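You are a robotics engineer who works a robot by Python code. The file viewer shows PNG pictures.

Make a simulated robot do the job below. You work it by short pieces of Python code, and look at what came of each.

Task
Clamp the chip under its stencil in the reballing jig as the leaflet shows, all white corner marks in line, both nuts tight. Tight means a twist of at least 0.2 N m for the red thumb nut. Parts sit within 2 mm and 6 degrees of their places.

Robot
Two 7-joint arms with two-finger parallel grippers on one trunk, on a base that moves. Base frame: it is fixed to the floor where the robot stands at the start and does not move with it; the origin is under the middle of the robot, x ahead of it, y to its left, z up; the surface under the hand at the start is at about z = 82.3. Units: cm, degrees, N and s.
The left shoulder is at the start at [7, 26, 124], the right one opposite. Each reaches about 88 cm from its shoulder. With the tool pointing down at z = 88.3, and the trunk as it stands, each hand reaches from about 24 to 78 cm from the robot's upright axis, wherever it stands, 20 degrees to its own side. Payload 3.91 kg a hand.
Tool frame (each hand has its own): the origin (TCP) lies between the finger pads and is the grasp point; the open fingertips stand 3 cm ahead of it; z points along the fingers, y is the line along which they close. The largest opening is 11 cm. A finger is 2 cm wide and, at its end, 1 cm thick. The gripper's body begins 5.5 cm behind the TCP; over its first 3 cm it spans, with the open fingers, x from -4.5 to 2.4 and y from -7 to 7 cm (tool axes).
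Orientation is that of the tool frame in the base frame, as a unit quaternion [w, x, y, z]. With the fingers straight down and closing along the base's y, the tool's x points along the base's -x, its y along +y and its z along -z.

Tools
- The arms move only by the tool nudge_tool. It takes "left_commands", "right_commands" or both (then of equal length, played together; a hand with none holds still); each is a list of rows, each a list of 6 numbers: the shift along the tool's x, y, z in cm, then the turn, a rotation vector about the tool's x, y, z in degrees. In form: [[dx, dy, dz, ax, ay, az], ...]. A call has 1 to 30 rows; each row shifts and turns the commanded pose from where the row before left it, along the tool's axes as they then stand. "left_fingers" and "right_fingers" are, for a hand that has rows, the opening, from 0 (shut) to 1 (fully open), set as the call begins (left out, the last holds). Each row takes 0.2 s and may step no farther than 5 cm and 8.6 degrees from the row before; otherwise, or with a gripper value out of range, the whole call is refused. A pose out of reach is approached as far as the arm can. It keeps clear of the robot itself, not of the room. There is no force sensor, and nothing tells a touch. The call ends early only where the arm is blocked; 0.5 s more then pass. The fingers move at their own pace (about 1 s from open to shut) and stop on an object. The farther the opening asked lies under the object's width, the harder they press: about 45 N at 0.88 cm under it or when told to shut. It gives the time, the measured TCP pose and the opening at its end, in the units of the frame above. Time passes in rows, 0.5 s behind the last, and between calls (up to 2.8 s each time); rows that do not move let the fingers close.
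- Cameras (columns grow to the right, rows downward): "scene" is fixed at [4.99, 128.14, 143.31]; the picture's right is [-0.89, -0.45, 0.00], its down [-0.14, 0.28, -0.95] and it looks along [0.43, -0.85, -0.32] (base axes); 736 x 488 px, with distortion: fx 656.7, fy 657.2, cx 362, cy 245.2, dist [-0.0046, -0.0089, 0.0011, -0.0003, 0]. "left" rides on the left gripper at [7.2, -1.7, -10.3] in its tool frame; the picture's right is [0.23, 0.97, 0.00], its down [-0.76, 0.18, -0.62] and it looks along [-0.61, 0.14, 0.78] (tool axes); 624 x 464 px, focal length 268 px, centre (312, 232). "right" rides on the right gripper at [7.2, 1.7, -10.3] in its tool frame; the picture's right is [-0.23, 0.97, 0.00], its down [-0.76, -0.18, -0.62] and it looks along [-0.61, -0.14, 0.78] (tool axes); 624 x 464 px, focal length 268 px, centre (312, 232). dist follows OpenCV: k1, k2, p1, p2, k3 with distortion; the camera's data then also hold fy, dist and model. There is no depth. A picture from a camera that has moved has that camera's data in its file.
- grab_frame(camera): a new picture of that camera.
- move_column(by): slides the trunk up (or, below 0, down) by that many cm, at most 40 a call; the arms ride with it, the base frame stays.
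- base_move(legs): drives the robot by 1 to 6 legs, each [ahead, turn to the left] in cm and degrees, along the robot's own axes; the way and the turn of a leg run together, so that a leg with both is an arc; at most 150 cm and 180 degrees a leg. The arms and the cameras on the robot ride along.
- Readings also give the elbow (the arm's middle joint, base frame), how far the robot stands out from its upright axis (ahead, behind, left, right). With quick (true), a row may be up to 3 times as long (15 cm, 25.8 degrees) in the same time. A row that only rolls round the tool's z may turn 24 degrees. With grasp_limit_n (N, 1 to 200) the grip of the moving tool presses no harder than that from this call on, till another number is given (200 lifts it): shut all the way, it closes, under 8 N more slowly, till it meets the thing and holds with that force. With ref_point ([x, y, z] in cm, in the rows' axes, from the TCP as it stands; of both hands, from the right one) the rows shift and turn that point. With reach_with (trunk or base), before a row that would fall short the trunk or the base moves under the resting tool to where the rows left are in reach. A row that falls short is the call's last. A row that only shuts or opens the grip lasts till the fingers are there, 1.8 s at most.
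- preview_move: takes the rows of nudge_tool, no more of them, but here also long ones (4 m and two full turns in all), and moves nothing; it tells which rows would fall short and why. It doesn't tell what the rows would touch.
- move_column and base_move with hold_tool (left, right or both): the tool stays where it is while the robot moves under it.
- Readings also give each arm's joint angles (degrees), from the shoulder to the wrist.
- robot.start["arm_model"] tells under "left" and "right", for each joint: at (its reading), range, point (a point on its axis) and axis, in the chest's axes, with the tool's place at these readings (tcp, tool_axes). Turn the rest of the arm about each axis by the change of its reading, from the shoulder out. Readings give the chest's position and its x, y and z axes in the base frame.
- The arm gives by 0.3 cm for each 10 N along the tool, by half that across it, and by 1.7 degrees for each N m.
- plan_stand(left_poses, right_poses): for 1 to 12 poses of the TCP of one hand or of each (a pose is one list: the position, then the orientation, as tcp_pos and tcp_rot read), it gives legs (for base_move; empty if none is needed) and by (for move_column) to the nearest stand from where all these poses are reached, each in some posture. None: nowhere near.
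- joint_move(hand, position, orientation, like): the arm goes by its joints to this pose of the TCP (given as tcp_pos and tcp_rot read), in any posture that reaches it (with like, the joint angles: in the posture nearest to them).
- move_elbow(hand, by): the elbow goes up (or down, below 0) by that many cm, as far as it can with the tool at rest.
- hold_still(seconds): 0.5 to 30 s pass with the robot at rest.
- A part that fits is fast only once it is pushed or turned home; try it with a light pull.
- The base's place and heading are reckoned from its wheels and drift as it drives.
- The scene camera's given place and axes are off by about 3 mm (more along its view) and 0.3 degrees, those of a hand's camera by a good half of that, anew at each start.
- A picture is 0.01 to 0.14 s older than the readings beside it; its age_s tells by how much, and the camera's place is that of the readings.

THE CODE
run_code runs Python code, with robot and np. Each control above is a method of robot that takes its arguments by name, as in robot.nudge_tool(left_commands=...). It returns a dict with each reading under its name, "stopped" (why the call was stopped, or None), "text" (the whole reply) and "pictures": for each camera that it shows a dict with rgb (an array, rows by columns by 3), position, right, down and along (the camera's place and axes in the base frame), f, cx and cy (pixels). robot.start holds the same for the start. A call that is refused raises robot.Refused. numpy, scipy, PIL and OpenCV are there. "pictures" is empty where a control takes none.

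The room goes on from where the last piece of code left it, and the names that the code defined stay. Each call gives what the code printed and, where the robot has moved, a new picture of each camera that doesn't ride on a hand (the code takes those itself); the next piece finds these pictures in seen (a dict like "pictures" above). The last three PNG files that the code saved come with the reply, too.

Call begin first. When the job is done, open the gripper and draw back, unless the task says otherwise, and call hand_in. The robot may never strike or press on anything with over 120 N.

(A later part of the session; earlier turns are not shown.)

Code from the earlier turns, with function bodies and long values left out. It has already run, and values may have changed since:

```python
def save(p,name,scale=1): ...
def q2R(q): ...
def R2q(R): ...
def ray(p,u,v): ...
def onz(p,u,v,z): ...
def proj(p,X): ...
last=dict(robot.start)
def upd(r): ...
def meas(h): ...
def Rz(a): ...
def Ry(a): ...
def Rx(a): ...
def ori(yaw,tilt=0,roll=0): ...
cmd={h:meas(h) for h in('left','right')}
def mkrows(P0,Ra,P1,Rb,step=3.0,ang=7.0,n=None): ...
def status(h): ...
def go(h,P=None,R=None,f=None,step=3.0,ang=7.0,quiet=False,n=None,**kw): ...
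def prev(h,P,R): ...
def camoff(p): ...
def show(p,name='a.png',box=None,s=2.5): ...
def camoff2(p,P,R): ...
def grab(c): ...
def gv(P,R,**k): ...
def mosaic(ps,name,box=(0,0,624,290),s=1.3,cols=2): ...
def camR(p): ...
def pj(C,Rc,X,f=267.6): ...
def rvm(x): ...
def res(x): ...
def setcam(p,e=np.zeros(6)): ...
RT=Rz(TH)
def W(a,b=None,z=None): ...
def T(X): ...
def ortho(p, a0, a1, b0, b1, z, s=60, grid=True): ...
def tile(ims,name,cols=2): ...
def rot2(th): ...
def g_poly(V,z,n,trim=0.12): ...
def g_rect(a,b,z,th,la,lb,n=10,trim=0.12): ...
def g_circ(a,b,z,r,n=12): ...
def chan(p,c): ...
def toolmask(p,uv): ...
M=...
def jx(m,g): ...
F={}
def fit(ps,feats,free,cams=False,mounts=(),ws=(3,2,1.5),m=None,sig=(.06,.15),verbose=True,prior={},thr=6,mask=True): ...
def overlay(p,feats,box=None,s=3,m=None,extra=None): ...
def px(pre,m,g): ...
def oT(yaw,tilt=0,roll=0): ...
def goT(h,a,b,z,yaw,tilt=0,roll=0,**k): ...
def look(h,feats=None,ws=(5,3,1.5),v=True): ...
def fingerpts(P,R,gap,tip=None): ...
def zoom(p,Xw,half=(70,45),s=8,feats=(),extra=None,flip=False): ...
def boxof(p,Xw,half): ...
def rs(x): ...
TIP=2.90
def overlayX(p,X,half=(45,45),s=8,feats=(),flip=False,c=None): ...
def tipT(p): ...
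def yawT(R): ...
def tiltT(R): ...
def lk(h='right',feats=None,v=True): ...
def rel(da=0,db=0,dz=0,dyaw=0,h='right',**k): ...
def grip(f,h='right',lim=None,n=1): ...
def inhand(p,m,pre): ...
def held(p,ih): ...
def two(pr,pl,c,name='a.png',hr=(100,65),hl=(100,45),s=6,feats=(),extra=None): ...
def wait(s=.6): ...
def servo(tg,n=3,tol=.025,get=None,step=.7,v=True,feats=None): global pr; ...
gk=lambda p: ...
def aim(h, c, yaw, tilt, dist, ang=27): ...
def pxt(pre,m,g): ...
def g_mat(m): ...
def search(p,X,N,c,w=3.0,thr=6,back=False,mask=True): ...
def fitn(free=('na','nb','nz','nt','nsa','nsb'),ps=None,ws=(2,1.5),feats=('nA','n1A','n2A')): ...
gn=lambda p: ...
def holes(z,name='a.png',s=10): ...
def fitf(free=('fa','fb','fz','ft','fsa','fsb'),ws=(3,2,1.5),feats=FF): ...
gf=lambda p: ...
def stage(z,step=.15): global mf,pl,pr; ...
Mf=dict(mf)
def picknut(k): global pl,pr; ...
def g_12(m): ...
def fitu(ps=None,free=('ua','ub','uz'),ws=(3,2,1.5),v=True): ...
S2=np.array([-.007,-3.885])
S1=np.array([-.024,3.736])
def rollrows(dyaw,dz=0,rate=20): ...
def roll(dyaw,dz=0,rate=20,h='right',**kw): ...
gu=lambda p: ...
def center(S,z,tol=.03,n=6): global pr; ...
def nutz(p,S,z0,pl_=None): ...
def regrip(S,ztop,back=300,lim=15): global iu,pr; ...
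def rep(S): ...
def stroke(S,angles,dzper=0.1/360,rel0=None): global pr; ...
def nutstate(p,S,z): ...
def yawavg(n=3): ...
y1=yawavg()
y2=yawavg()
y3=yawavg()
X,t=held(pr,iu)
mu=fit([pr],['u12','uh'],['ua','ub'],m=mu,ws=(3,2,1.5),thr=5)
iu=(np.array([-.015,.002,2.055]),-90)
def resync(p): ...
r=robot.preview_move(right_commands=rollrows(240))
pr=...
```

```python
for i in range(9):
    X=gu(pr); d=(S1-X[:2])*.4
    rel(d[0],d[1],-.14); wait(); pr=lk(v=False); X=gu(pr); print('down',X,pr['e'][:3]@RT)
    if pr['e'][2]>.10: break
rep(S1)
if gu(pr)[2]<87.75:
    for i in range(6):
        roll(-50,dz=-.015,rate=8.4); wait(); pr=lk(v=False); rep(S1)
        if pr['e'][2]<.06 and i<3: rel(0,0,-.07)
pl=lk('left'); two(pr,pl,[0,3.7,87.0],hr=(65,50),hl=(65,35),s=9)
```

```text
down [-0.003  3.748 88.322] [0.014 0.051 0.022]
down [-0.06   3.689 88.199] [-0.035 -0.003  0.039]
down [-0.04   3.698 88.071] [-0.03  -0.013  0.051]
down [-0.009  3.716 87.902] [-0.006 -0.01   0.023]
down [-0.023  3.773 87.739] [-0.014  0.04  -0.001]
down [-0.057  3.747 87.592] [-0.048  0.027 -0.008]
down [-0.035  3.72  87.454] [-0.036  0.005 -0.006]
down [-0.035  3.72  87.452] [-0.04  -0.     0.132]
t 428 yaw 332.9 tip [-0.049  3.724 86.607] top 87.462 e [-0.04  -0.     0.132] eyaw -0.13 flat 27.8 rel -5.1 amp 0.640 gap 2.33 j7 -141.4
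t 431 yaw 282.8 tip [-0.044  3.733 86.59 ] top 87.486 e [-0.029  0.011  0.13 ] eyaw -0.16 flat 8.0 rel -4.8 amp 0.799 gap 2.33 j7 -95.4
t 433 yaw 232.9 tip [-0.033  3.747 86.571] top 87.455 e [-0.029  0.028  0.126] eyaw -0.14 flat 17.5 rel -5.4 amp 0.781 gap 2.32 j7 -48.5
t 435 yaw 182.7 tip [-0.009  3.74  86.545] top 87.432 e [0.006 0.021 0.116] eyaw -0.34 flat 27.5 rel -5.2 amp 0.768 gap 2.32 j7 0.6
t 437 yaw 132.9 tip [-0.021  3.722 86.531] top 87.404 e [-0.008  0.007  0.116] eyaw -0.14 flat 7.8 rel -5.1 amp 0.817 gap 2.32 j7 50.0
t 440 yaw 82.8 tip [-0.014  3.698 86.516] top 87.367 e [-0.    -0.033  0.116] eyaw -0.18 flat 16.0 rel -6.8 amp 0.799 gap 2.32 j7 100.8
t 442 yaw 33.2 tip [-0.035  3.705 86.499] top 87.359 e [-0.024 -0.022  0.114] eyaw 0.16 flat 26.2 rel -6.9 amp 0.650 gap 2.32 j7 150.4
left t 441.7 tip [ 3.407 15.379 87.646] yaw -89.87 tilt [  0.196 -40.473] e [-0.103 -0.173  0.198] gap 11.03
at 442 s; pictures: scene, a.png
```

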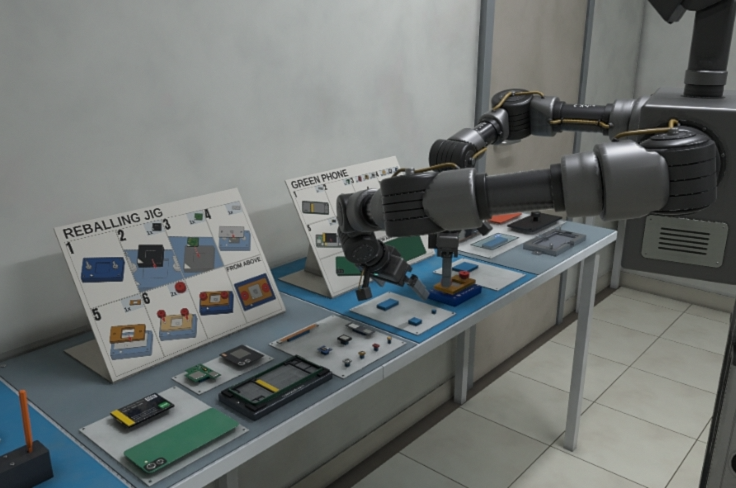

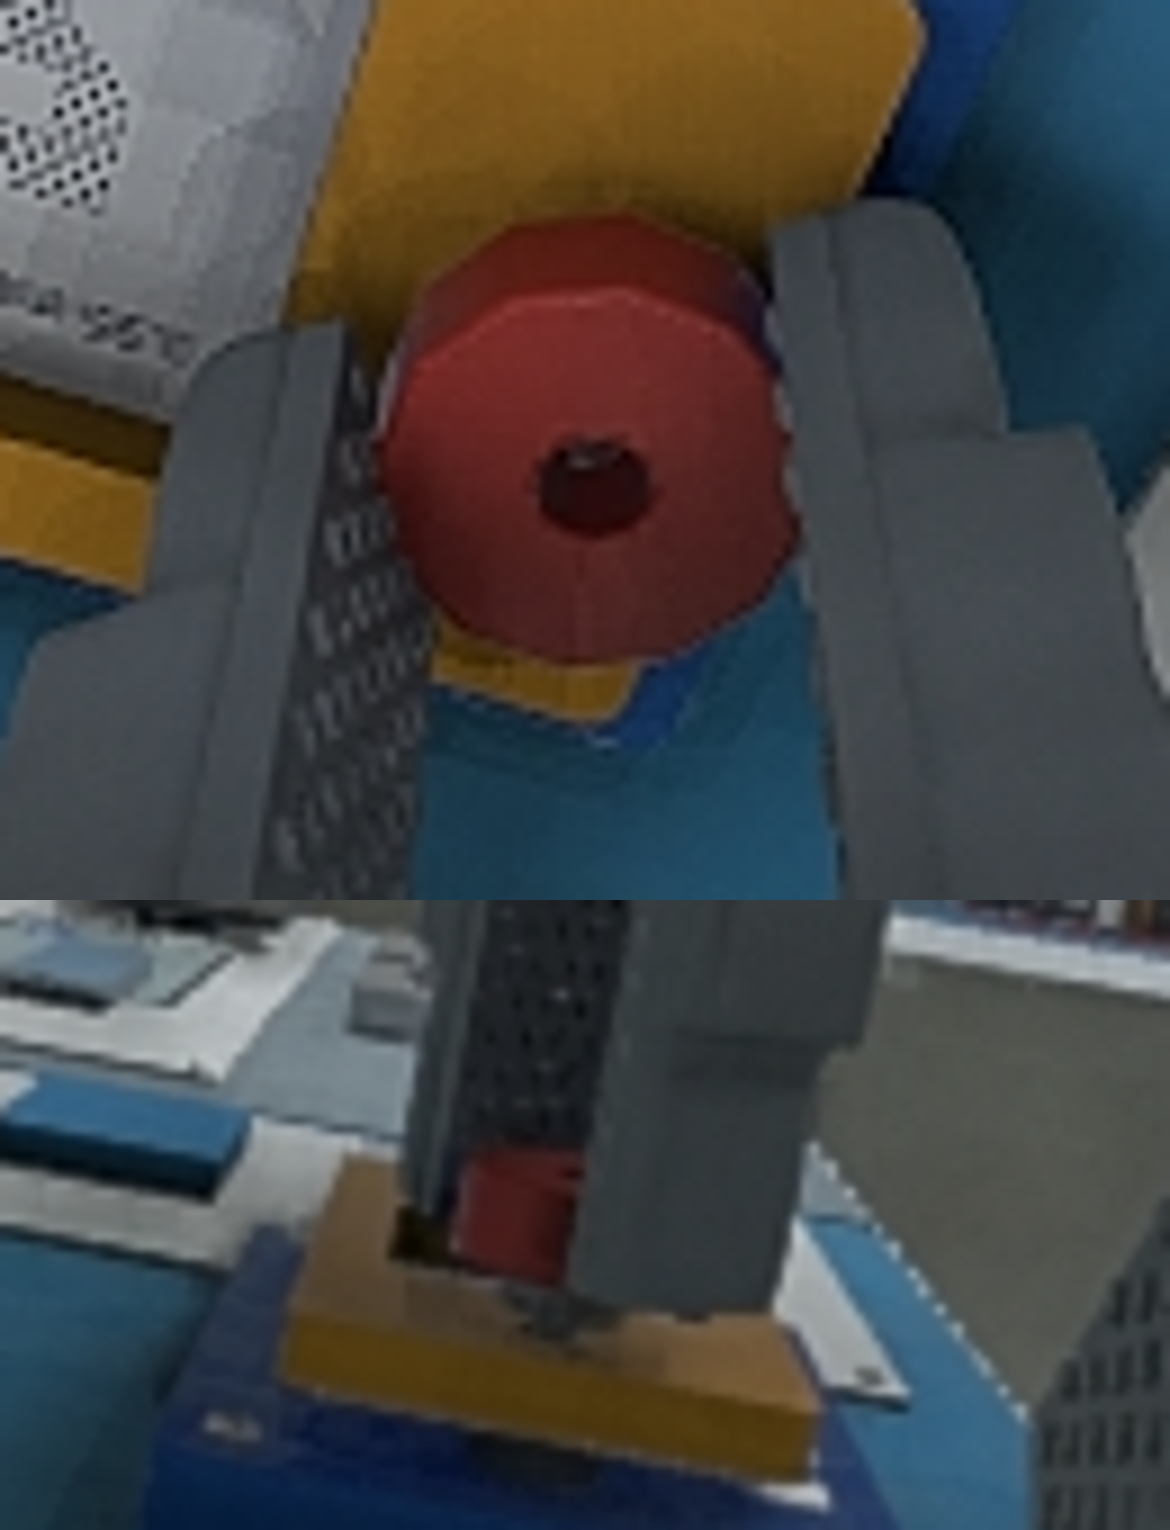

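```python
def regrip(S,ztop,back=300,lim=15,align=True):
    global pr,iu
    grip(3.5/11,lim=lim); wait(.5); pr=lk(v=False)
    if back is not None:
        roll(back); wait(); pr=lk(v=False)
    ztop=nutz(pr,S,ztop); fl=nutstate(pr,S,ztop)
    if align and abs(fl[1])>2: roll(fl[1],rate=8); wait(); pr=lk(v=False)
    for i in range(3):
        d=np.r_[S,ztop-.8]-tipT(pr)
        if np.abs(d[:2]).max()<.04 and abs(d[2])<.07: break
        rel(*(d*.7)); wait(); pr=lk(v=False)
    e_free=pr['e'].copy()
    grip(0,lim=lim); wait(1); pr=lk(v=False)
    z=nutz(pr,S,ztop); iu=(pr['Rt'].T@(W(S[0],S[1],z)-pr['P']),-90)
    print('regrip: top %.3f %.3f'%(ztop,z),'in hand',iu[0],'flat %.1f'%fl[0],'e free',e_free,'gap',pr['gap'],'yaw %.1f'%(yawT(pr['Rt'])%360))
    return z
def toyaw(y): # roll needed from the present commanded yaw (kept in 10..370)
    return y-((yawT(cmd['right'][1])-10)%360+10)
z=87.35
for k in range(3):
    z=regrip(S1,z,back=toyaw(335)); r0=nutstate(pr,S1,z)[1]
    tot=-toyaw(33); ok=True
    for i in range(6):
        roll(-tot/6,dz=-.016,rate=8.4); wait(); pr=lk(v=False); z,fl,ra=rep(S1)
        if z<87.09: ok=False; break
    if not ok: break
pl=lk('left'); two(pr,pl,[0,3.7,86.7],hr=(65,50),hl=(65,35),s=9)
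```

```text
grip right gap 3.45 t 442.2 None
grip right gap 2.55 t 452.7 None
regrip: top 87.390 87.392 in hand [-0.065  0.016  2.158] flat 27.0 e free [-0.039  0.032  0.044 -0.089 -0.142  0.082] gap 2.53 yaw 327.1
t 456 yaw 278.1 tip [-0.032  3.782 86.632] top 87.407 e [-0.016  0.002  0.116] eyaw 0.09 flat 8.8 rel 0.7 amp 0.823 gap 2.53 j7 -90.1
t 458 yaw 229.1 tip [ 0.01   3.787 86.626] top 87.372 e [0.021 0.011 0.125] eyaw 0.07 flat 18.5 rel -0.6 amp 0.678 gap 2.53 j7 -44.3
t 460 yaw 179.9 tip [ 0.04   3.738 86.601] top 87.355 e [ 0.06  -0.027  0.117] eyaw -0.06 flat 0.5 rel 0.6 amp 0.785 gap 2.53 j7 4.2
t 462 yaw 130.8 tip [ 0.005  3.681 86.588] top 87.315 e [ 0.026 -0.095  0.119] eyaw -0.17 flat 12.0 rel 1.2 amp 0.859 gap 2.53 j7 53.1
t 464 yaw 81.8 tip [-0.022  3.701 86.571] top 87.286 e [ 0.008 -0.082  0.118] eyaw -0.20 flat 23.8 rel 2.0 amp 0.840 gap 2.53 j7 102.0
t 467 yaw 32.7 tip [-0.007  3.726 86.572] top 87.278 e [ 0.014 -0.045  0.135] eyaw -0.25 flat 4.0 rel 1.3 amp 0.497 gap 2.53 j7 151.6
grip right gap 3.53 t 467.5 None
grip right gap 2.42 t 475.0 None
regrip: top 87.305 87.305 in hand [-0.029  0.019  2.04 ] flat 6.5 e free [-0.002  0.026  0.149 -0.048 -0.143 -0.147] gap 2.42 yaw 334.8
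t 478 yaw 284.4 tip [-0.039  3.719 86.47 ] top 87.317 e [ 0.007 -0.001  0.136] eyaw -0.30 flat 21.5 rel 7.1 amp 0.812 gap 2.33 j7 -95.4
t 480 yaw 234.3 tip [-0.037  3.733 86.465] top 87.294 e [0.009 0.017 0.147] eyaw -0.06 flat 2.0 rel 7.7 amp 0.752 gap 2.33 j7 -48.5
t 483 yaw 184.1 tip [-0.039  3.733 86.453] top 87.295 e [0.024 0.008 0.151] eyaw 0.06 flat 12.5 rel 8.4 amp 0.721 gap 2.33 j7 0.3
t 485 yaw 133.8 tip [-0.028  3.717 86.467] top 87.240 e [ 0.031 -0.012  0.181] eyaw 0.10 flat 23.2 rel 9.5 amp 0.891 gap 2.33 j7 50.7
t 487 yaw 83.1 tip [-0.019  3.717 86.474] top 87.212 e [ 0.037 -0.02   0.204] eyaw -0.18 flat 1.5 rel 8.4 amp 0.833 gap 2.33 j7 101.3
t 489 yaw 32.9 tip [-0.027  3.714 86.47 ] top 87.191 e [ 0.024 -0.027  0.216] eyaw -0.09 flat 10.0 rel 7.1 amp 0.377 gap 2.33 j7 149.9
grip right gap 3.45 t 490.6 None
grip right gap 2.43 t 501.1 None
regrip: top 87.224 87.224 in hand [0.012 0.019 2.115] flat 11.5 e free [-0.027 -0.033  0.255 -0.092 -0.129  0.073] gap 2.43 yaw 341.6
t 505 yaw 290.2 tip [-0.033  3.703 86.44 ] top 87.227 e [-0.042 -0.041  0.239] eyaw 0.04 flat 18.0 rel -2.2 amp 0.791 gap 2.43 j7 -101.9
t 508 yaw 238.7 tip [-0.019  3.77  86.476] top 87.213 e [-0.036  0.022  0.291] eyaw 0.03 flat 22.8 rel -6.0 amp 0.768 gap 2.39 j7 -53.6
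t 510 yaw 187.2 tip [ 0.022  3.74  86.47 ] top 87.185 e [ 0.015 -0.     0.301] eyaw -0.03 flat 1.5 rel -5.7 amp 0.742 gap 2.39 j7 -3.6
t 512 yaw 135.7 tip [ 0.001  3.687 86.483] top 87.139 e [-0.004 -0.054  0.33 ] eyaw -0.12 flat 9.2 rel -6.5 amp 0.871 gap 2.39 j7 47.5
t 514 yaw 84.1 tip [-0.024  3.668 86.487] top 87.106 e [-0.02  -0.085  0.35 ] eyaw -0.31 flat 17.2 rel -6.9 amp 0.845 gap 2.39 j7 99.3
t 517 yaw 32.7 tip [-0.053  3.697 86.482] top 87.110 e [-0.064 -0.063  0.36 ] eyaw -0.35 flat 26.2 rel -6.4 amp 0.450 gap 2.39 j7 150.4
left t 517.0 tip [ 3.407 15.36  87.643] yaw -89.87 tilt [  0.187 -40.459] e [-0.103 -0.193  0.196] gap 11.03
at 517 s; pictures: scene, a.png
```

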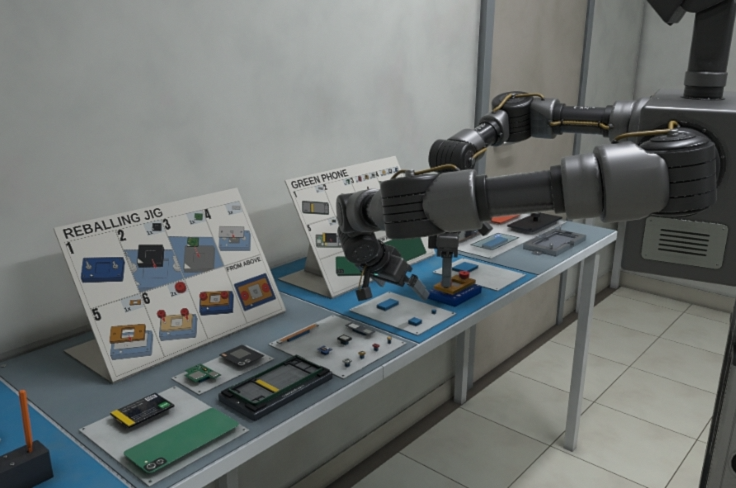

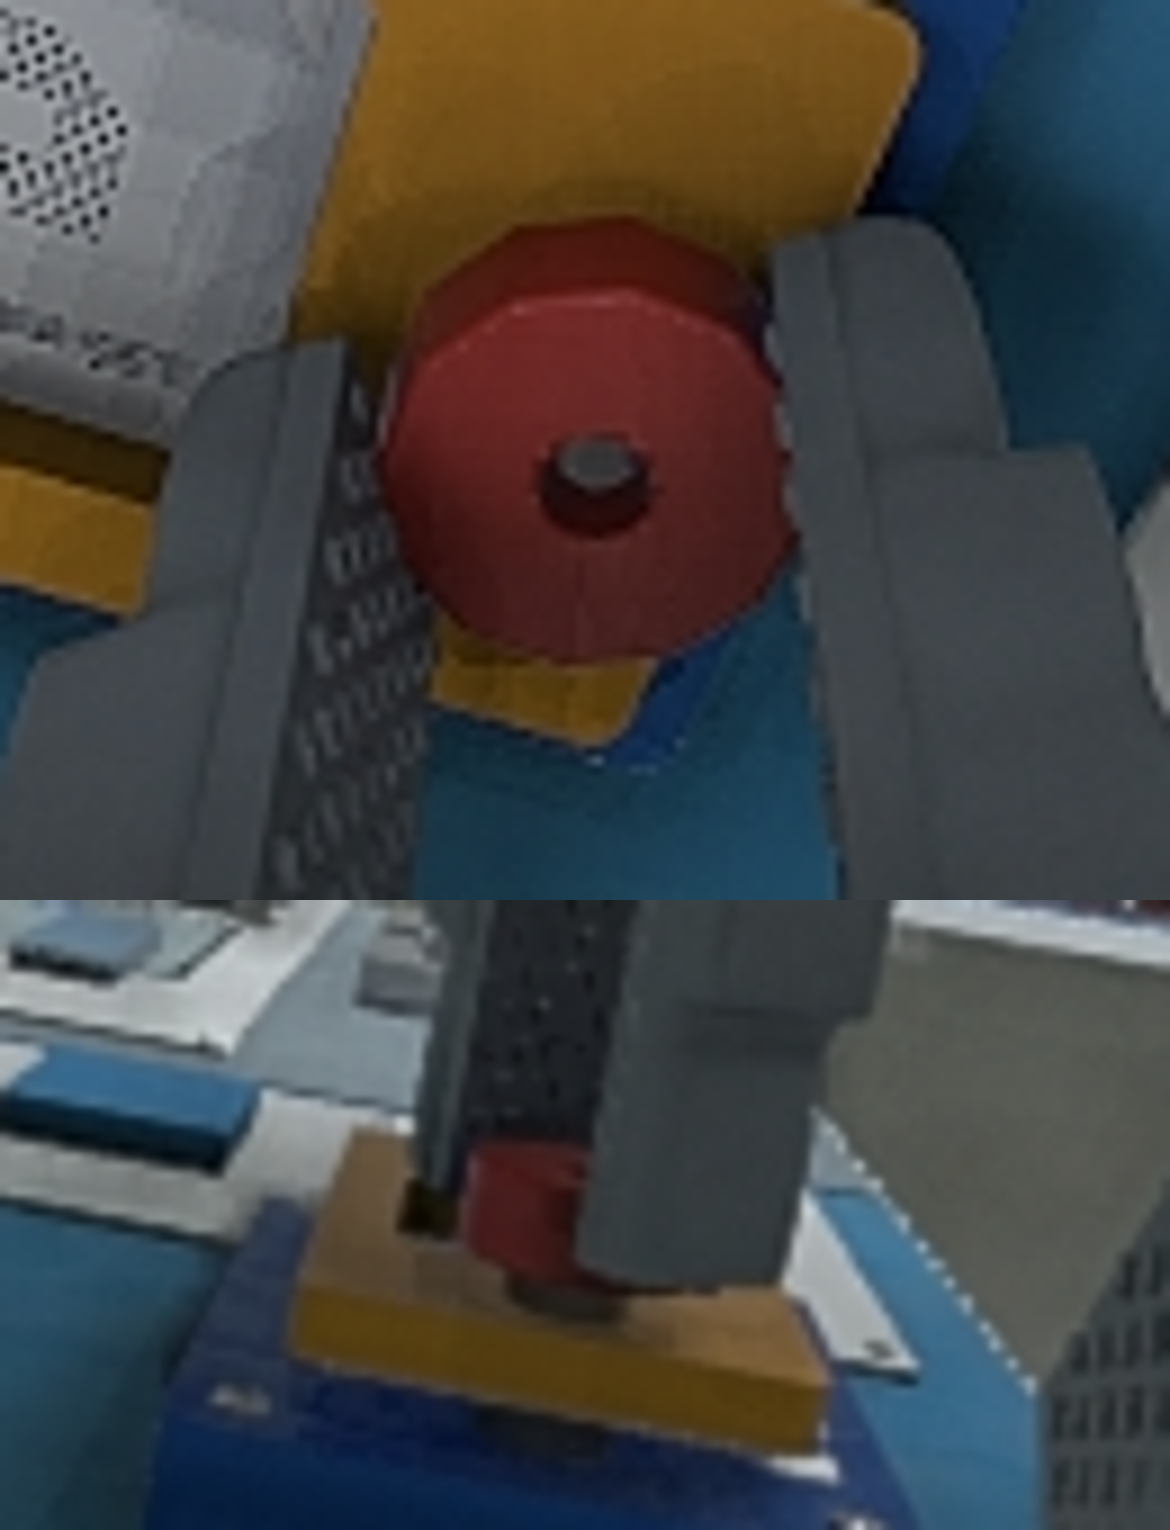

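```python
z=regrip(S1,87.13,back=toyaw(335)); resync(pr)
log=[]
for i in range(15):
    if toyaw(25)>-20: break
    roll(-20,rate=5); wait(.5); pr=lk(v=False); log.append(rep(S1))
    if i>1 and all(abs((log[-k][1]-log[-k-1][1]+15)%30-15)<3 for k in(1,2)): print('nut stands still'); break
```

```text
grip right gap 3.46 t 518.4 None
grip right gap 2.51 t 529.8 None
regrip: top 87.133 87.127 in hand [0.043 0.019 2.086] flat 25.5 e free [ 0.049  0.031  0.288 -0.047 -0.255 -0.126] gap 2.51 yaw 325.5
t 532 yaw 305.8 tip [-0.019  3.689 86.313] top 87.137 e [-0.01   0.003  0.001] eyaw 0.21 flat 5.5 rel -0.3 amp 0.800 gap 2.51 j7 -116.5
t 534 yaw 285.5 tip [-0.035  3.681 86.331] top 87.141 e [-0.022 -0.003  0.018] eyaw -0.02 flat 15.8 rel 0.2 amp 0.807 gap 2.52 j7 -97.7
t 536 yaw 265.9 tip [-0.043  3.688 86.344] top 87.144 e [-0.038 -0.009  0.031] eyaw 0.32 flat 26.8 rel 0.9 amp 0.626 gap 2.52 j7 -79.2
t 537 yaw 245.7 tip [-0.071  3.696 86.343] top 87.146 e [-0.062  0.013  0.031] eyaw 0.10 flat 6.0 rel 0.3 amp 0.698 gap 2.52 j7 -60.4
t 539 yaw 225.6 tip [-0.04   3.724 86.399] top 87.120 e [-0.028  0.033  0.087] eyaw 0.04 flat 17.5 rel 1.9 amp 0.716 gap 2.52 j7 -41.3
t 541 yaw 205.6 tip [ 0.01   3.749 86.442] top 87.115 e [0.021 0.048 0.13 ] eyaw 0.01 flat 0.2 rel 4.7 amp 0.749 gap 2.52 j7 -22.4
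t 543 yaw 185.5 tip [ 0.055  3.747 86.458] top 87.117 e [0.071 0.056 0.145] eyaw -0.08 flat 13.2 rel 7.8 amp 0.777 gap 2.51 j7 -1.9
t 544 yaw 165.7 tip [ 0.061  3.707 86.477] top 87.084 e [0.071 0.023 0.165] eyaw 0.14 flat 26.8 rel 11.1 amp 0.773 gap 2.48 j7 18.1
t 546 yaw 145.4 tip [ 0.007  3.707 86.481] top 87.075 e [0.024 0.014 0.169] eyaw -0.11 flat 18.5 rel -6.9 amp 0.743 gap 2.37 j7 39.1
t 548 yaw 125.5 tip [-0.007  3.689 86.48 ] top 87.066 e [0.008 0.002 0.168] eyaw -0.02 flat 29.5 rel -6.0 amp 0.832 gap 2.37 j7 57.9
t 550 yaw 105.7 tip [-0.022  3.678 86.455] top 87.027 e [-0.006 -0.011  0.143] eyaw 0.16 flat 9.5 rel -6.2 amp 0.852 gap 2.37 j7 77.7
t 552 yaw 85.6 tip [-0.02   3.687 86.461] top 87.042 e [-0.004 -0.012  0.149] eyaw 0.10 flat 18.5 rel -7.1 amp 0.834 gap 2.37 j7 99.3
t 554 yaw 65.4 tip [-0.04   3.682 86.467] top 87.031 e [-0.026 -0.018  0.154] eyaw -0.13 flat 28.8 rel -6.7 amp 0.720 gap 2.37 j7 118.6
t 556 yaw 45.7 tip [-0.041  3.699 86.449] top 87.037 e [-0.037 -0.004  0.137] eyaw 0.11 flat 9.5 rel -6.2 amp 0.564 gap 2.37 j7 139.7
t 558 yaw 26.0 tip [-0.042  3.704 86.439] top 87.043 e [-0.036  0.012  0.126] eyaw 0.46 flat 27.5 rel 1.5 amp 0.294 gap 2.37 j7 158.0
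at 558 s; pictures: scene
```

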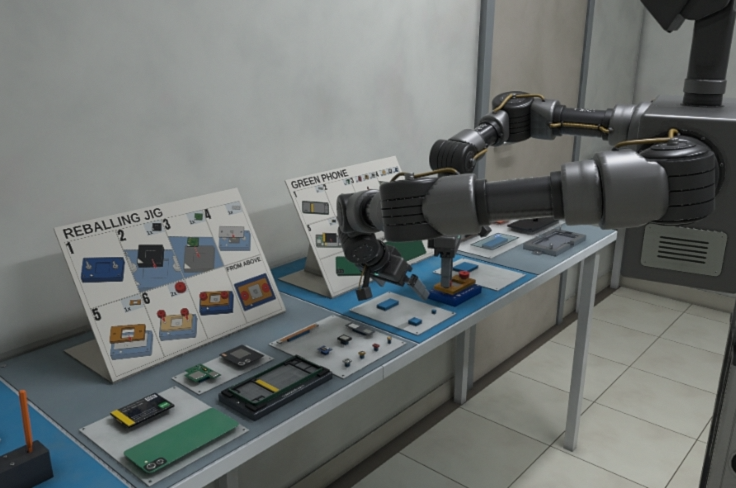

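```python
def regrip2(S,ztop,yaw,lim,depth=1.08):
    global pr,iu
    grip(3.6/11,lim=lim); wait(.5)
    if yaw is not None: roll(toyaw(yaw))
    wait(); pr=lk(v=False)
    ztop=nutz(pr,S,ztop); fl=nutstate(pr,S,ztop)
    if abs(fl[1])>2: roll(fl[1],rate=8); wait(); pr=lk(v=False)
    for i in range(4):
        d=np.r_[S,ztop-depth]-tipT(pr)
        if np.abs(d[:2]).max()<.035 and abs(d[2])<.06: break
        rel(*(d*.7)); wait(); pr=lk(v=False)
    print('free e',pr['e'])
    grip(0,lim=lim); wait(1); pr=lk(v=False)
    z=nutz(pr,S,ztop); iu=(pr['Rt'].T@(W(S[0],S[1],z)-pr['P']),-90); rep(S)
    return z
def tighten(S,n,step=10,rate=5):
    global pr
    log=[]
    for i in range(n):
        if toyaw(30)>-step: break
        roll(-step,rate=rate); wait(.5); pr=lk(v=False); log.append(rep(S))
        if i>1 and all(abs((log[-k][1]-log[-k-1][1]+15)%30-15)<2.5 for k in(1,2)): print('nut stands still'); break
    return log
z=regrip2(S1,87.06,300,25)
log=tighten(S1,16)
```

```text
grip right gap 3.56 t 558.3 None
free e [-0.022  0.031  0.029 -0.1    0.016  0.194]
grip right gap 2.39 t 569.5 None
t 570 yaw 291.7 tip [-0.031  3.684 86.092] top 87.092 e [-0.023  0.029  0.109] eyaw 0.30 flat 20.0 rel -1.7 amp 0.727 gap 2.39 j7 -101.2
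t 572 yaw 281.6 tip [-0.032  3.683 86.087] top 87.092 e [-0.019  0.031  0.104] eyaw 0.19 flat 10.0 rel -1.6 amp 0.724 gap 2.39 j7 -91.9
t 573 yaw 271.5 tip [-0.041  3.683 86.077] top 87.080 e [-0.022  0.034  0.095] eyaw 0.10 flat 29.8 rel -1.8 amp 0.713 gap 2.39 j7 -82.6
t 574 yaw 261.4 tip [-0.049  3.69  86.069] top 87.083 e [-0.032  0.042  0.086] eyaw -0.05 flat 20.0 rel -1.4 amp 0.654 gap 2.39 j7 -73.2
t 575 yaw 251.6 tip [-0.047  3.7   86.098] top 87.088 e [-0.033  0.055  0.116] eyaw 0.19 flat 11.0 rel -0.6 amp 0.696 gap 2.39 j7 -64.2
t 577 yaw 241.8 tip [-0.051  3.705 86.092] top 87.083 e [-0.037  0.059  0.11 ] eyaw 0.34 flat 0.8 rel -1.0 amp 0.742 gap 2.4 j7 -55.0
t 578 yaw 231.4 tip [-0.044  3.711 86.087] top 87.067 e [-0.037  0.059  0.105] eyaw 0.02 flat 21.0 rel -0.4 amp 0.712 gap 2.4 j7 -45.1
t 579 yaw 221.5 tip [-0.037  3.713 86.089] top 87.071 e [-0.019  0.062  0.107] eyaw 0.05 flat 11.8 rel 0.3 amp 0.758 gap 2.4 j7 -35.9
t 580 yaw 211.7 tip [-0.032  3.72  86.083] top 87.085 e [-0.016  0.066  0.1  ] eyaw 0.28 flat 4.2 rel 2.6 amp 0.772 gap 2.42 j7 -26.4
t 582 yaw 201.5 tip [-0.011  3.735 86.073] top 87.081 e [0.013 0.085 0.09 ] eyaw 0.10 flat 4.0 rel 12.5 amp 0.770 gap 2.49 j7 -16.8
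t 583 yaw 191.5 tip [-0.008  3.733 86.071] top 87.068 e [0.013 0.085 0.089] eyaw 0.05 flat 1.2 rel -10.2 amp 0.740 gap 2.49 j7 -7.2
t 584 yaw 181.3 tip [-0.015  3.733 86.067] top 87.060 e [0.011 0.087 0.084] eyaw -0.08 flat 1.8 rel 0.4 amp 0.717 gap 2.42 j7 2.2
t 585 yaw 171.7 tip [ 0.025  3.723 86.043] top 87.045 e [0.046 0.068 0.061] eyaw 0.31 flat 0.8 rel 9.0 amp 0.813 gap 2.37 j7 12.8
nut stands still
at 585 s; pictures: scene
```

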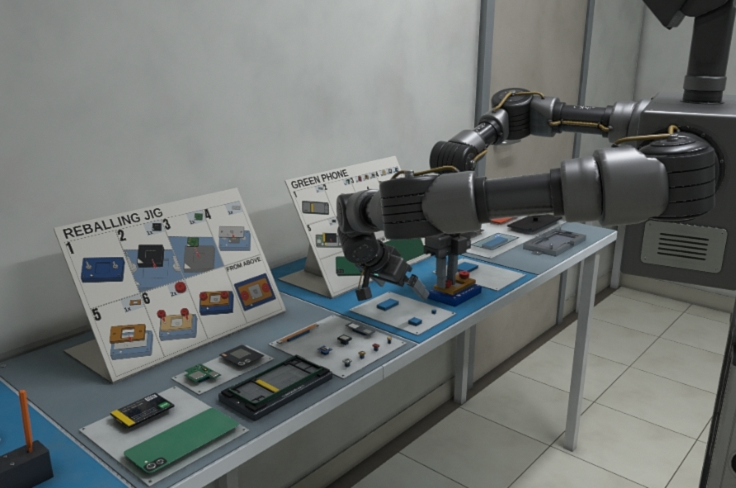

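```python
def probe(S,a,rate=None,waits=(0,.5)):
    global pr
    roll(-a,rate=rate or abs(a))
    for w in waits:
        if w: wait(w)
        pr=lk(v=False); rep(S)
probe(S1,2); probe(S1,2); probe(S1,2); probe(S1,2)
```

```text
t 586 yaw 170.5 tip [ 0.025  3.725 86.04 ] top 87.042 e [0.046 0.071 0.058] eyaw 1.08 flat 29.5 rel 9.0 amp 0.803 gap 2.37 j7 14.1
t 586 yaw 169.7 tip [ 0.021  3.725 86.041] top 87.053 e [0.04  0.07  0.059] eyaw 0.26 flat 28.5 rel 8.8 amp 0.813 gap 2.37 j7 14.7
t 587 yaw 168.5 tip [ 0.025  3.721 86.042] top 87.046 e [0.044 0.066 0.06 ] eyaw 1.10 flat 27.5 rel 9.0 amp 0.820 gap 2.37 j7 16.1
t 587 yaw 167.8 tip [ 0.022  3.723 86.042] top 87.048 e [0.041 0.07  0.059] eyaw 0.38 flat 26.8 rel 9.0 amp 0.808 gap 2.37 j7 16.6
t 588 yaw 166.1 tip [ 0.028  3.716 86.046] top 87.042 e [0.046 0.067 0.063] eyaw 0.68 flat 25.2 rel 9.2 amp 0.816 gap 2.37 j7 18.3
t 588 yaw 165.6 tip [ 0.021  3.716 86.041] top 87.048 e [0.037 0.07  0.059] eyaw 0.16 flat 24.8 rel 9.2 amp 0.815 gap 2.37 j7 18.7
t 589 yaw 164.5 tip [ 0.023  3.718 86.039] top 87.038 e [0.05  0.065 0.057] eyaw 1.04 flat 23.5 rel 9.0 amp 0.794 gap 2.37 j7 19.8
t 589 yaw 163.8 tip [ 0.016  3.714 86.04 ] top 87.044 e [0.043 0.059 0.058] eyaw 0.34 flat 23.2 rel 9.5 amp 0.784 gap 2.37 j7 20.3
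at 589 s; pictures: scene
```

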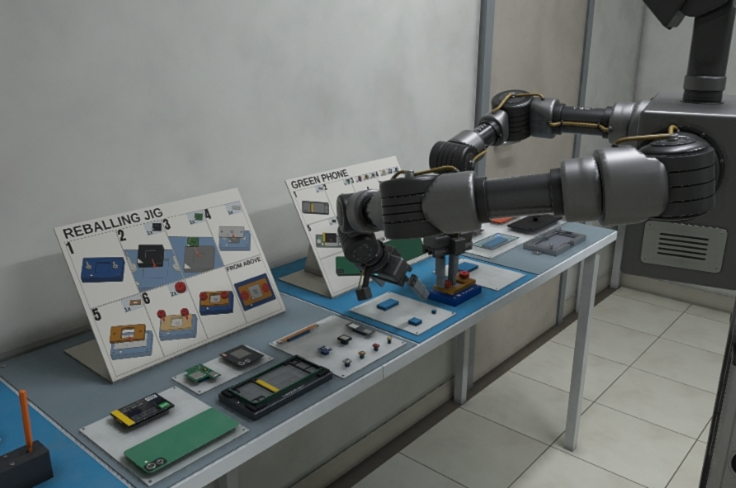

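```python
def probe2(a,n,S=None):
    global pr
    out=[]
    for i in range(n):
        roll(-a,rate=abs(a)); p1=lk(v=False); wait(.6); pr=lk(v=False)
        row=[p1['e'][5],pr['e'][5],pr['gap']]
        if S is not None:
            z=tipT(pr)[2]+TIP-iu[0][2]; row+=list(nutstate(pr,S,z)[:2])
        out.append(row)
    out=np.array(out); print(out.T); print('mean',out[:,:2].mean(0),'se',out[:,:2].std(0)/np.sqrt(n)); return out
print('loaded'); o1=probe2(2,8,S1)
y1=yawT(pr['Rt']); upd(robot.nudge_tool(right_commands=[[0]*6],right_fingers=3.6/11)); p1=lk(v=False); wait(); pr=lk(v=False)
print('spring back',y1-yawT(p1['Rt']),y1-yawT(pr['Rt'])); rep(S1)
print('free'); o0=probe2(2,8)
```

```text
loaded
[[ 1.029  0.728  1.064  0.696  1.036  0.469  1.132  0.246]
 [ 0.419  0.18   0.342  0.163  0.359  0.155  0.379  0.147]
 [ 2.37   2.38   2.38   2.38   2.38   2.38   2.38   2.38 ]
 [21.5   19.75  18.25  16.25  14.25  12.25  10.5    7.75 ]
 [ 9.666 10.156 10.493 10.672 10.476 10.681 10.706 10.189]]
mean [0.8   0.268] se [0.106 0.039]
spring back 0.01156570920832678 0.012433261325469402
t 600 yaw 147.5 tip [-0.022  3.663 86.103] top 87.025 e [0.003 0.    0.121] eyaw 0.13 flat 8.0 rel 10.5 amp 0.899 gap 3.64 j7 36.7
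free
[[0.388 0.357 0.366 0.074 0.339 0.375 0.319 0.362]
 [0.131 0.112 0.122 0.116 0.114 0.107 0.099 0.086]
 [3.64  3.64  3.64  3.64  3.64  3.64  3.64  3.64 ]]
mean [0.323 0.111] se [0.034 0.005]
at 608 s; pictures: scene
```

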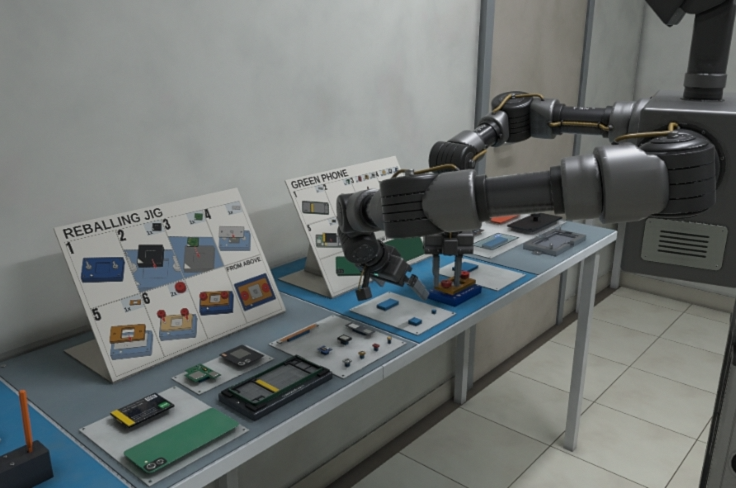

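```python
def regrip3(S,ztop,yaw,lim,depth=1.05):
    global pr,iu
    if last['right_finger_gap']<3.3: grip(3.6/11,lim=lim); wait(.5)
    roll(toyaw(yaw)); wait(); pr=lk(v=False)
    for i in range(4):
        d=np.r_[S,ztop-depth]-tipT(pr)
        if np.abs(d[:2]).max()<.035 and abs(d[2])<.06: break
        rel(*(d*.7)); wait(); pr=lk(v=False)
    base=probe2(2,3)[:,1].mean()
    grip(0,lim=lim); wait(1); pr=lk(v=False)
    z=nutz(pr,S,ztop); iu=(pr['Rt'].T@(W(S[0],S[1],z)-pr['P']),-90); rep(S)
    return base
base=regrip3(S1,87.05,291,40)
o=probe2(2,12,S1); print('twist',(o[:,1]-base)/1.7)
```

```text
[[-0.075 -0.048  0.163]
 [-0.089 -0.093  0.105]
 [ 3.64   3.64   3.64 ]]
mean [ 0.013 -0.026] se [0.061 0.053]
grip right gap 2.31 t 617.8 None
t 619 yaw 285.1 tip [-0.069  3.831 86.043] top 87.080 e [-0.062  0.13   0.101] eyaw 0.10 flat 7.8 rel -7.4 amp 0.770 gap 2.31 j7 -94.4
[[ 0.987  1.107  1.047  0.963  0.84   0.903  1.103  1.101  0.861  1.123  1.211  1.207]
 [ 0.333  0.33   0.51   0.42   0.323  0.354  0.366  0.344  0.283  0.529  0.953  0.992]
 [ 2.31   2.31   2.31   2.31   2.31   2.31   2.31   2.31   2.31   2.31   2.34   2.35 ]
 [ 6.75   4.5    3.5    1.5   28.75  27.25  25.5   22.75  20.75  19.75  20.    19.75 ]
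 [-6.583 -6.83  -6.01  -5.92  -6.573 -6.104 -5.866 -6.594 -6.533 -5.779 -3.952 -2.242]]
mean [1.038 0.478] se [0.035 0.067]
twist [0.211 0.209 0.315 0.262 0.205 0.223 0.231 0.217 0.182 0.326 0.576 0.599]
at 632 s; pictures: scene
```

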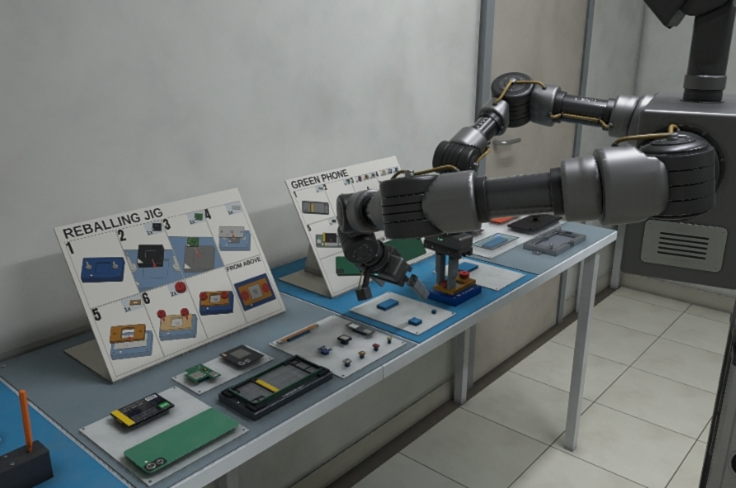

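```python
y1=yawT(lk(v=False)['Rt']); upd(robot.nudge_tool(right_commands=[[0]*6],right_fingers=3.6/11)); wait(); pr=lk(v=False)
print('spring back deg',y1-yawT(pr['Rt']),'N m',(y1-yawT(pr['Rt']))/1.7); rep(S1)
rel(0,0,2.5,step=1.2); rel(S2[0]-S1[0],S2[1]-S1[1],0,step=2.5); wait(); pr=lk()
z=nutz(pr,S2,87.05); print(z,nutstate(pr,S2,z))
rel(*(np.r_[S2,87.4]-tipT(pr)),step=1); wait(); pr=lk()
```

```text
spring back deg 0.9551702147800114 N m 0.5618648322235361
t 633 yaw 261.0 tip [-0.017  3.82  85.99 ] top 87.053 e [-0.015  0.115  0.048] eyaw 0.04 flat 19.8 rel -1.3 amp 0.873 gap 3.55 j7 -72.2
right t 635.8 tip [ 0.01  -3.747 88.513] yaw -98.95 tilt [ 0.329 -0.076] e [-0.014  0.17   0.071] gap 3.55
87.06697656669014 (np.float64(20.25), np.float64(-0.8003955528507163), np.float64(0.84609434257732))
right t 637.1 tip [ 0.039 -3.866 87.413] yaw -98.96 tilt [ 0.317 -0.05 ] e [0.033 0.188 0.084] gap 3.55
at 637 s; pictures: scene
```

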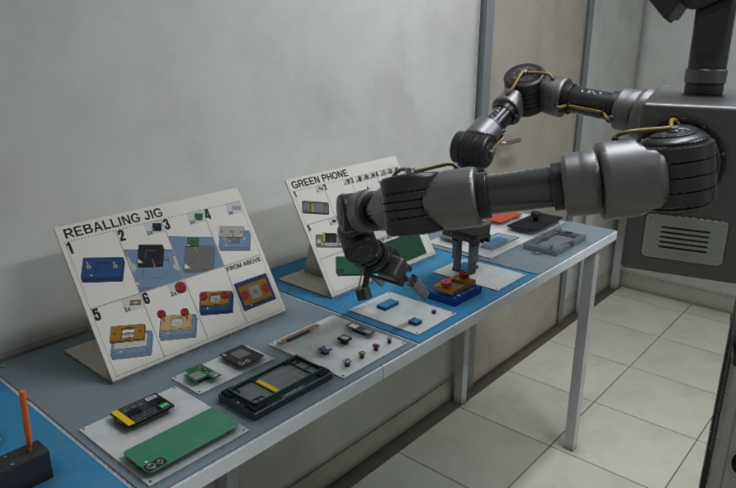

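```python
base=regrip3(S2,87.05,290.5,40)
def final(S,base,nmax=60):
    global pr
    hi=0
    for i in range(nmax):
        if toyaw(35)>-3: print('end of stroke'); return False
        roll(-2,rate=2); wait(.6); pr=lk(v=False)
        z=tipT(pr)[2]+TIP-iu[0][2]; fl,ra,_=nutstate(pr,S,z); tw=(pr['e'][5]-base)/1.7
        print('yaw %.1f flat %.1f rel %.1f gap %.2f twist %.2f'%(yawT(pr['Rt'])%360,fl,ra,pr['gap'],tw))
        hi=hi+1 if tw>.44 else 0
        if hi>=2: return True
        if pr['gap']>2.42: print('slipping'); return False
    return False
print(final(S2,base))
```

```text
[[0.316 0.304 0.273]
 [0.186 0.18  0.136]
 [3.55  3.55  3.55 ]]
mean [0.298 0.167] se [0.01  0.013]
grip right gap 2.31 t 645.9 None
t 647 yaw 284.7 tip [-0.022 -3.906 86.004] top 87.041 e [-0.074  0.08   0.004] eyaw 0.16 flat 20.8 rel 6.1 amp 0.795 gap 2.31 j7 -98.2
yaw 282.8 flat 18.8 rel 6.0 gap 2.31 twist 0.08
yaw 280.6 flat 17.2 rel 6.7 gap 2.31 twist -0.05
yaw 278.7 flat 15.5 rel 6.8 gap 2.31 twist 0.04
yaw 276.9 flat 13.8 rel 6.9 gap 2.31 twist 0.13
yaw 274.8 flat 11.8 rel 7.0 gap 2.31 twist 0.05
yaw 272.9 flat 9.8 rel 6.8 gap 2.31 twist 0.14
yaw 270.6 flat 7.5 rel 6.9 gap 2.31 twist -0.01
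yaw 268.8 flat 4.8 rel 6.0 gap 2.31 twist 0.05
yaw 266.9 flat 3.2 rel 6.4 gap 2.31 twist 0.11
yaw 264.8 flat 1.2 rel 6.5 gap 2.31 twist 0.07
yaw 262.9 flat 29.8 rel 6.9 gap 2.31 twist 0.11
yaw 260.7 flat 27.5 rel 6.8 gap 2.31 twist 0.00
yaw 258.7 flat 24.8 rel 6.0 gap 2.31 twist 0.03
yaw 256.8 flat 22.8 rel 5.9 gap 2.31 twist 0.10
yaw 254.7 flat 20.8 rel 6.0 gap 2.31 twist 0.03
yaw 252.9 flat 18.8 rel 5.9 gap 2.31 twist 0.12
yaw 250.8 flat 16.8 rel 5.9 gap 2.31 twist 0.09
yaw 249.0 flat 15.5 rel 6.5 gap 2.31 twist 0.18
yaw 246.7 flat 13.8 rel 7.0 gap 2.31 twist 0.03
yaw 244.9 flat 12.0 rel 7.1 gap 2.31 twist 0.13
yaw 243.0 flat 9.8 rel 6.8 gap 2.31 twist 0.18
yaw 240.7 flat 8.0 rel 7.3 gap 2.31 twist 0.01
yaw 238.9 flat 7.0 rel 8.1 gap 2.31 twist 0.11
yaw 237.1 flat 4.5 rel 7.4 gap 2.31 twist 0.24
yaw 234.8 flat 2.8 rel 7.9 gap 2.31 twist 0.10
yaw 232.8 flat 0.8 rel 7.9 gap 2.31 twist 0.10
yaw 231.0 flat 29.0 rel 8.0 gap 2.31 twist 0.22
yaw 228.7 flat 26.8 rel 8.0 gap 2.31 twist 0.04
yaw 226.9 flat 25.2 rel 8.4 gap 2.31 twist 0.12
yaw 225.1 flat 23.2 rel 8.2 gap 2.31 twist 0.23
yaw 222.7 flat 20.5 rel 7.8 gap 2.31 twist 0.04
yaw 220.9 flat 19.2 rel 8.3 gap 2.31 twist 0.14
yaw 219.0 flat 17.5 rel 8.5 gap 2.31 twist 0.19
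yaw 216.7 flat 15.2 rel 8.5 gap 2.31 twist 0.02
yaw 214.9 flat 13.2 rel 8.4 gap 2.31 twist 0.12
yaw 212.8 flat 11.2 rel 8.4 gap 2.31 twist 0.09
yaw 211.0 flat 9.2 rel 8.3 gap 2.31 twist 0.19
yaw 208.8 flat 6.8 rel 7.9 gap 2.31 twist 0.09
yaw 206.9 flat 5.2 rel 8.4 gap 2.31 twist 0.12
yaw 204.8 flat 2.5 rel 7.7 gap 2.31 twist 0.10
yaw 202.8 flat 1.5 rel 8.7 gap 2.32 twist 0.11
yaw 200.9 flat 29.5 rel 8.6 gap 2.32 twist 0.14
yaw 198.8 flat 27.5 rel 8.7 gap 2.32 twist 0.08
yaw 196.9 flat 25.8 rel 8.8 gap 2.32 twist 0.15
yaw 195.1 flat 23.8 rel 8.6 gap 2.32 twist 0.27
yaw 193.7 flat 24.2 rel 10.6 gap 2.30 twist 0.58
yaw 191.7 flat 23.8 rel 12.1 gap 2.36 twist 0.61
True
at 696 s; pictures: scene
```

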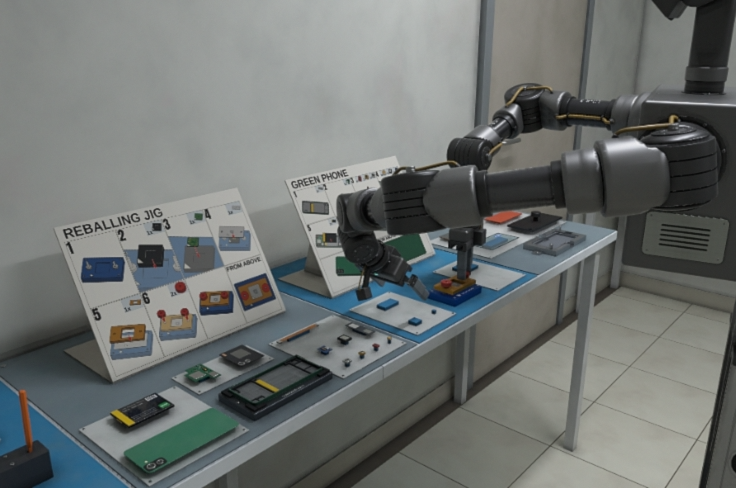

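```python
def release():
    global pr
    y1=yawT(lk(v=False)['Rt']); upd(robot.nudge_tool(right_commands=[[0]*6],right_fingers=3.6/11)); wait(); pr=lk(v=False)
    d=(y1-yawT(pr['Rt'])+180)%360-180; print('spring back deg %.2f = %.2f N m'%(d,d/1.7))
release(); rep(S2)
rel(0,0,2.5,step=1.2); rel(S1[0]-S2[0],S1[1]-S2[1],0,step=2.5); wait(); pr=lk()
rel(*(np.r_[S1,87.4]-tipT(pr)),step=1); wait(); pr=lk()
base=regrip3(S1,87.05,267-45+6,40)
for i in range(2):
    roll(-1.5,rate=2); wait(.6); pr=lk(v=False); rep(S1); tw=(pr['e'][5]-base)/1.7; print('twist %.2f'%tw)
    if tw>.4: break
release(); rep(S1)
```

```text
spring back deg 1.01 = 0.59 N m
t 699 yaw 190.7 tip [ 0.106 -3.845 86.031] top 87.066 e [0.076 0.133 0.031] eyaw 0.19 flat 25.5 rel 14.8 amp 0.947 gap 3.57 j7 -8.7
right t 701.8 tip [ 0.077  3.776 88.458] yaw -169.31 tilt [-0.166  0.13 ] e [ 0.061  0.133 -0.041] gap 3.57
right t 703.2 tip [ 0.     3.659 87.484] yaw -169.31 tilt [-0.158  0.122] e [0.085 0.057 0.043] gap 3.57
[[ 0.058 -0.014  0.277]
 [-0.049 -0.123  0.096]
 [ 3.57   3.57   3.57 ]]
mean [ 0.107 -0.025] se [0.071 0.053]
grip right gap 2.29 t 713.2 None
t 714 yaw 222.1 tip [-0.049  3.714 86.03 ] top 87.072 e [-0.076  0.116  0.066] eyaw 0.13 flat 20.2 rel 8.1 amp 0.775 gap 2.29 j7 -36.2
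t 715 yaw 221.2 tip [-0.042  3.705 86.036] top 87.074 e [-0.067  0.104  0.072] eyaw 0.65 flat 20.5 rel 9.3 amp 0.782 gap 2.29 j7 -35.3
twist 0.40
t 716 yaw 220.0 tip [-0.056  3.708 86.028] top 87.077 e [-0.081  0.106  0.064] eyaw 0.97 flat 19.5 rel 9.5 amp 0.808 gap 2.3 j7 -34.3
twist 0.59
spring back deg 0.93 = 0.55 N m
t 718 yaw 219.0 tip [-0.032  3.688 85.918] top 87.056 e [-0.058  0.09  -0.046] eyaw 0.04 flat 20.5 rel 11.5 amp 0.886 gap 3.62 j7 -33.3
at 718 s; pictures: scene
```

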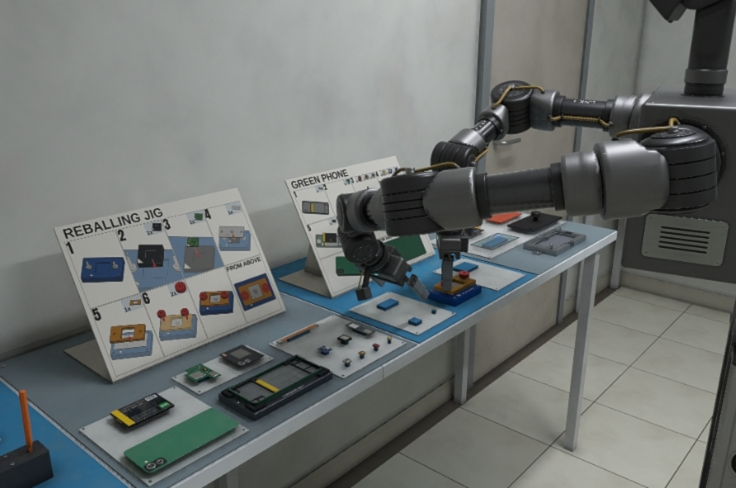

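```python
rel(0,0,4,step=1.3); grip(1,lim=200); 
pl=lk('left')
goT('left',2,26,98,-90,30,quiet=True)
roll(toyaw(90)); goT('right',0,3.5,93,90,quiet=True); wait(); p1=lk()
P,R=aim('right',[0,0,85],35,55,19,21); print(T(P),T(P+R@[0,0,3]))
P=P+[0,0,max(0,88.2-(P+R@[0,0,3])[2])]
r=prev('right',P,R); ps=[p1,pl]
if 'every row' in r['text']:
    go('right',P+[0,0,2],R,quiet=True); go('right',P,R,quiet=True); wait(); p2=lk(); ps.append(p2)
    zoom(p2,W(0,0,85),(125,60),6,flip=True).save('b.png')
mf=fit(ps,['f','fw'],['fa','fb','fz','ft','fsa','fsb'],m=dict(Mf),ws=(2,1.5),thr=5)
ortho(p1,-4.5,4.5,-6.5,6.5,84.77,100).save('a.png')
```

```text
grip right gap 10.99 t 719.8 None
left t 719.8 tip [ 3.439 15.381 87.645] yaw -89.88 tilt [  0.179 -40.475] e [-0.07  -0.171  0.197] gap 11.03
right t 724.6 tip [-0.061  3.54  90.239] yaw 90.08 tilt [-0.231 -0.064] e [-0.049  0.044  0.139] gap 10.99
[-4.933 -3.462 89.55 ] [-2.92  -2.053 87.829]
every row is in reach
right t 729.1 tip [-2.902 -1.835 88.263] yaw 35.50 tilt [37.803 26.569] e [0.117 0.282 0.057] gap 10.99
{'f': (80, 0.12), 'fw': (68, 0.17)}
fa=0.004(0.005) fb=-0.108(0.011) fz=85.578(0.008) ft=-0.666(0.135) fsa=0.012(0.004) fsb=0.003(0.003)
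at 729 s; pictures: scene, b.png, a.png
```

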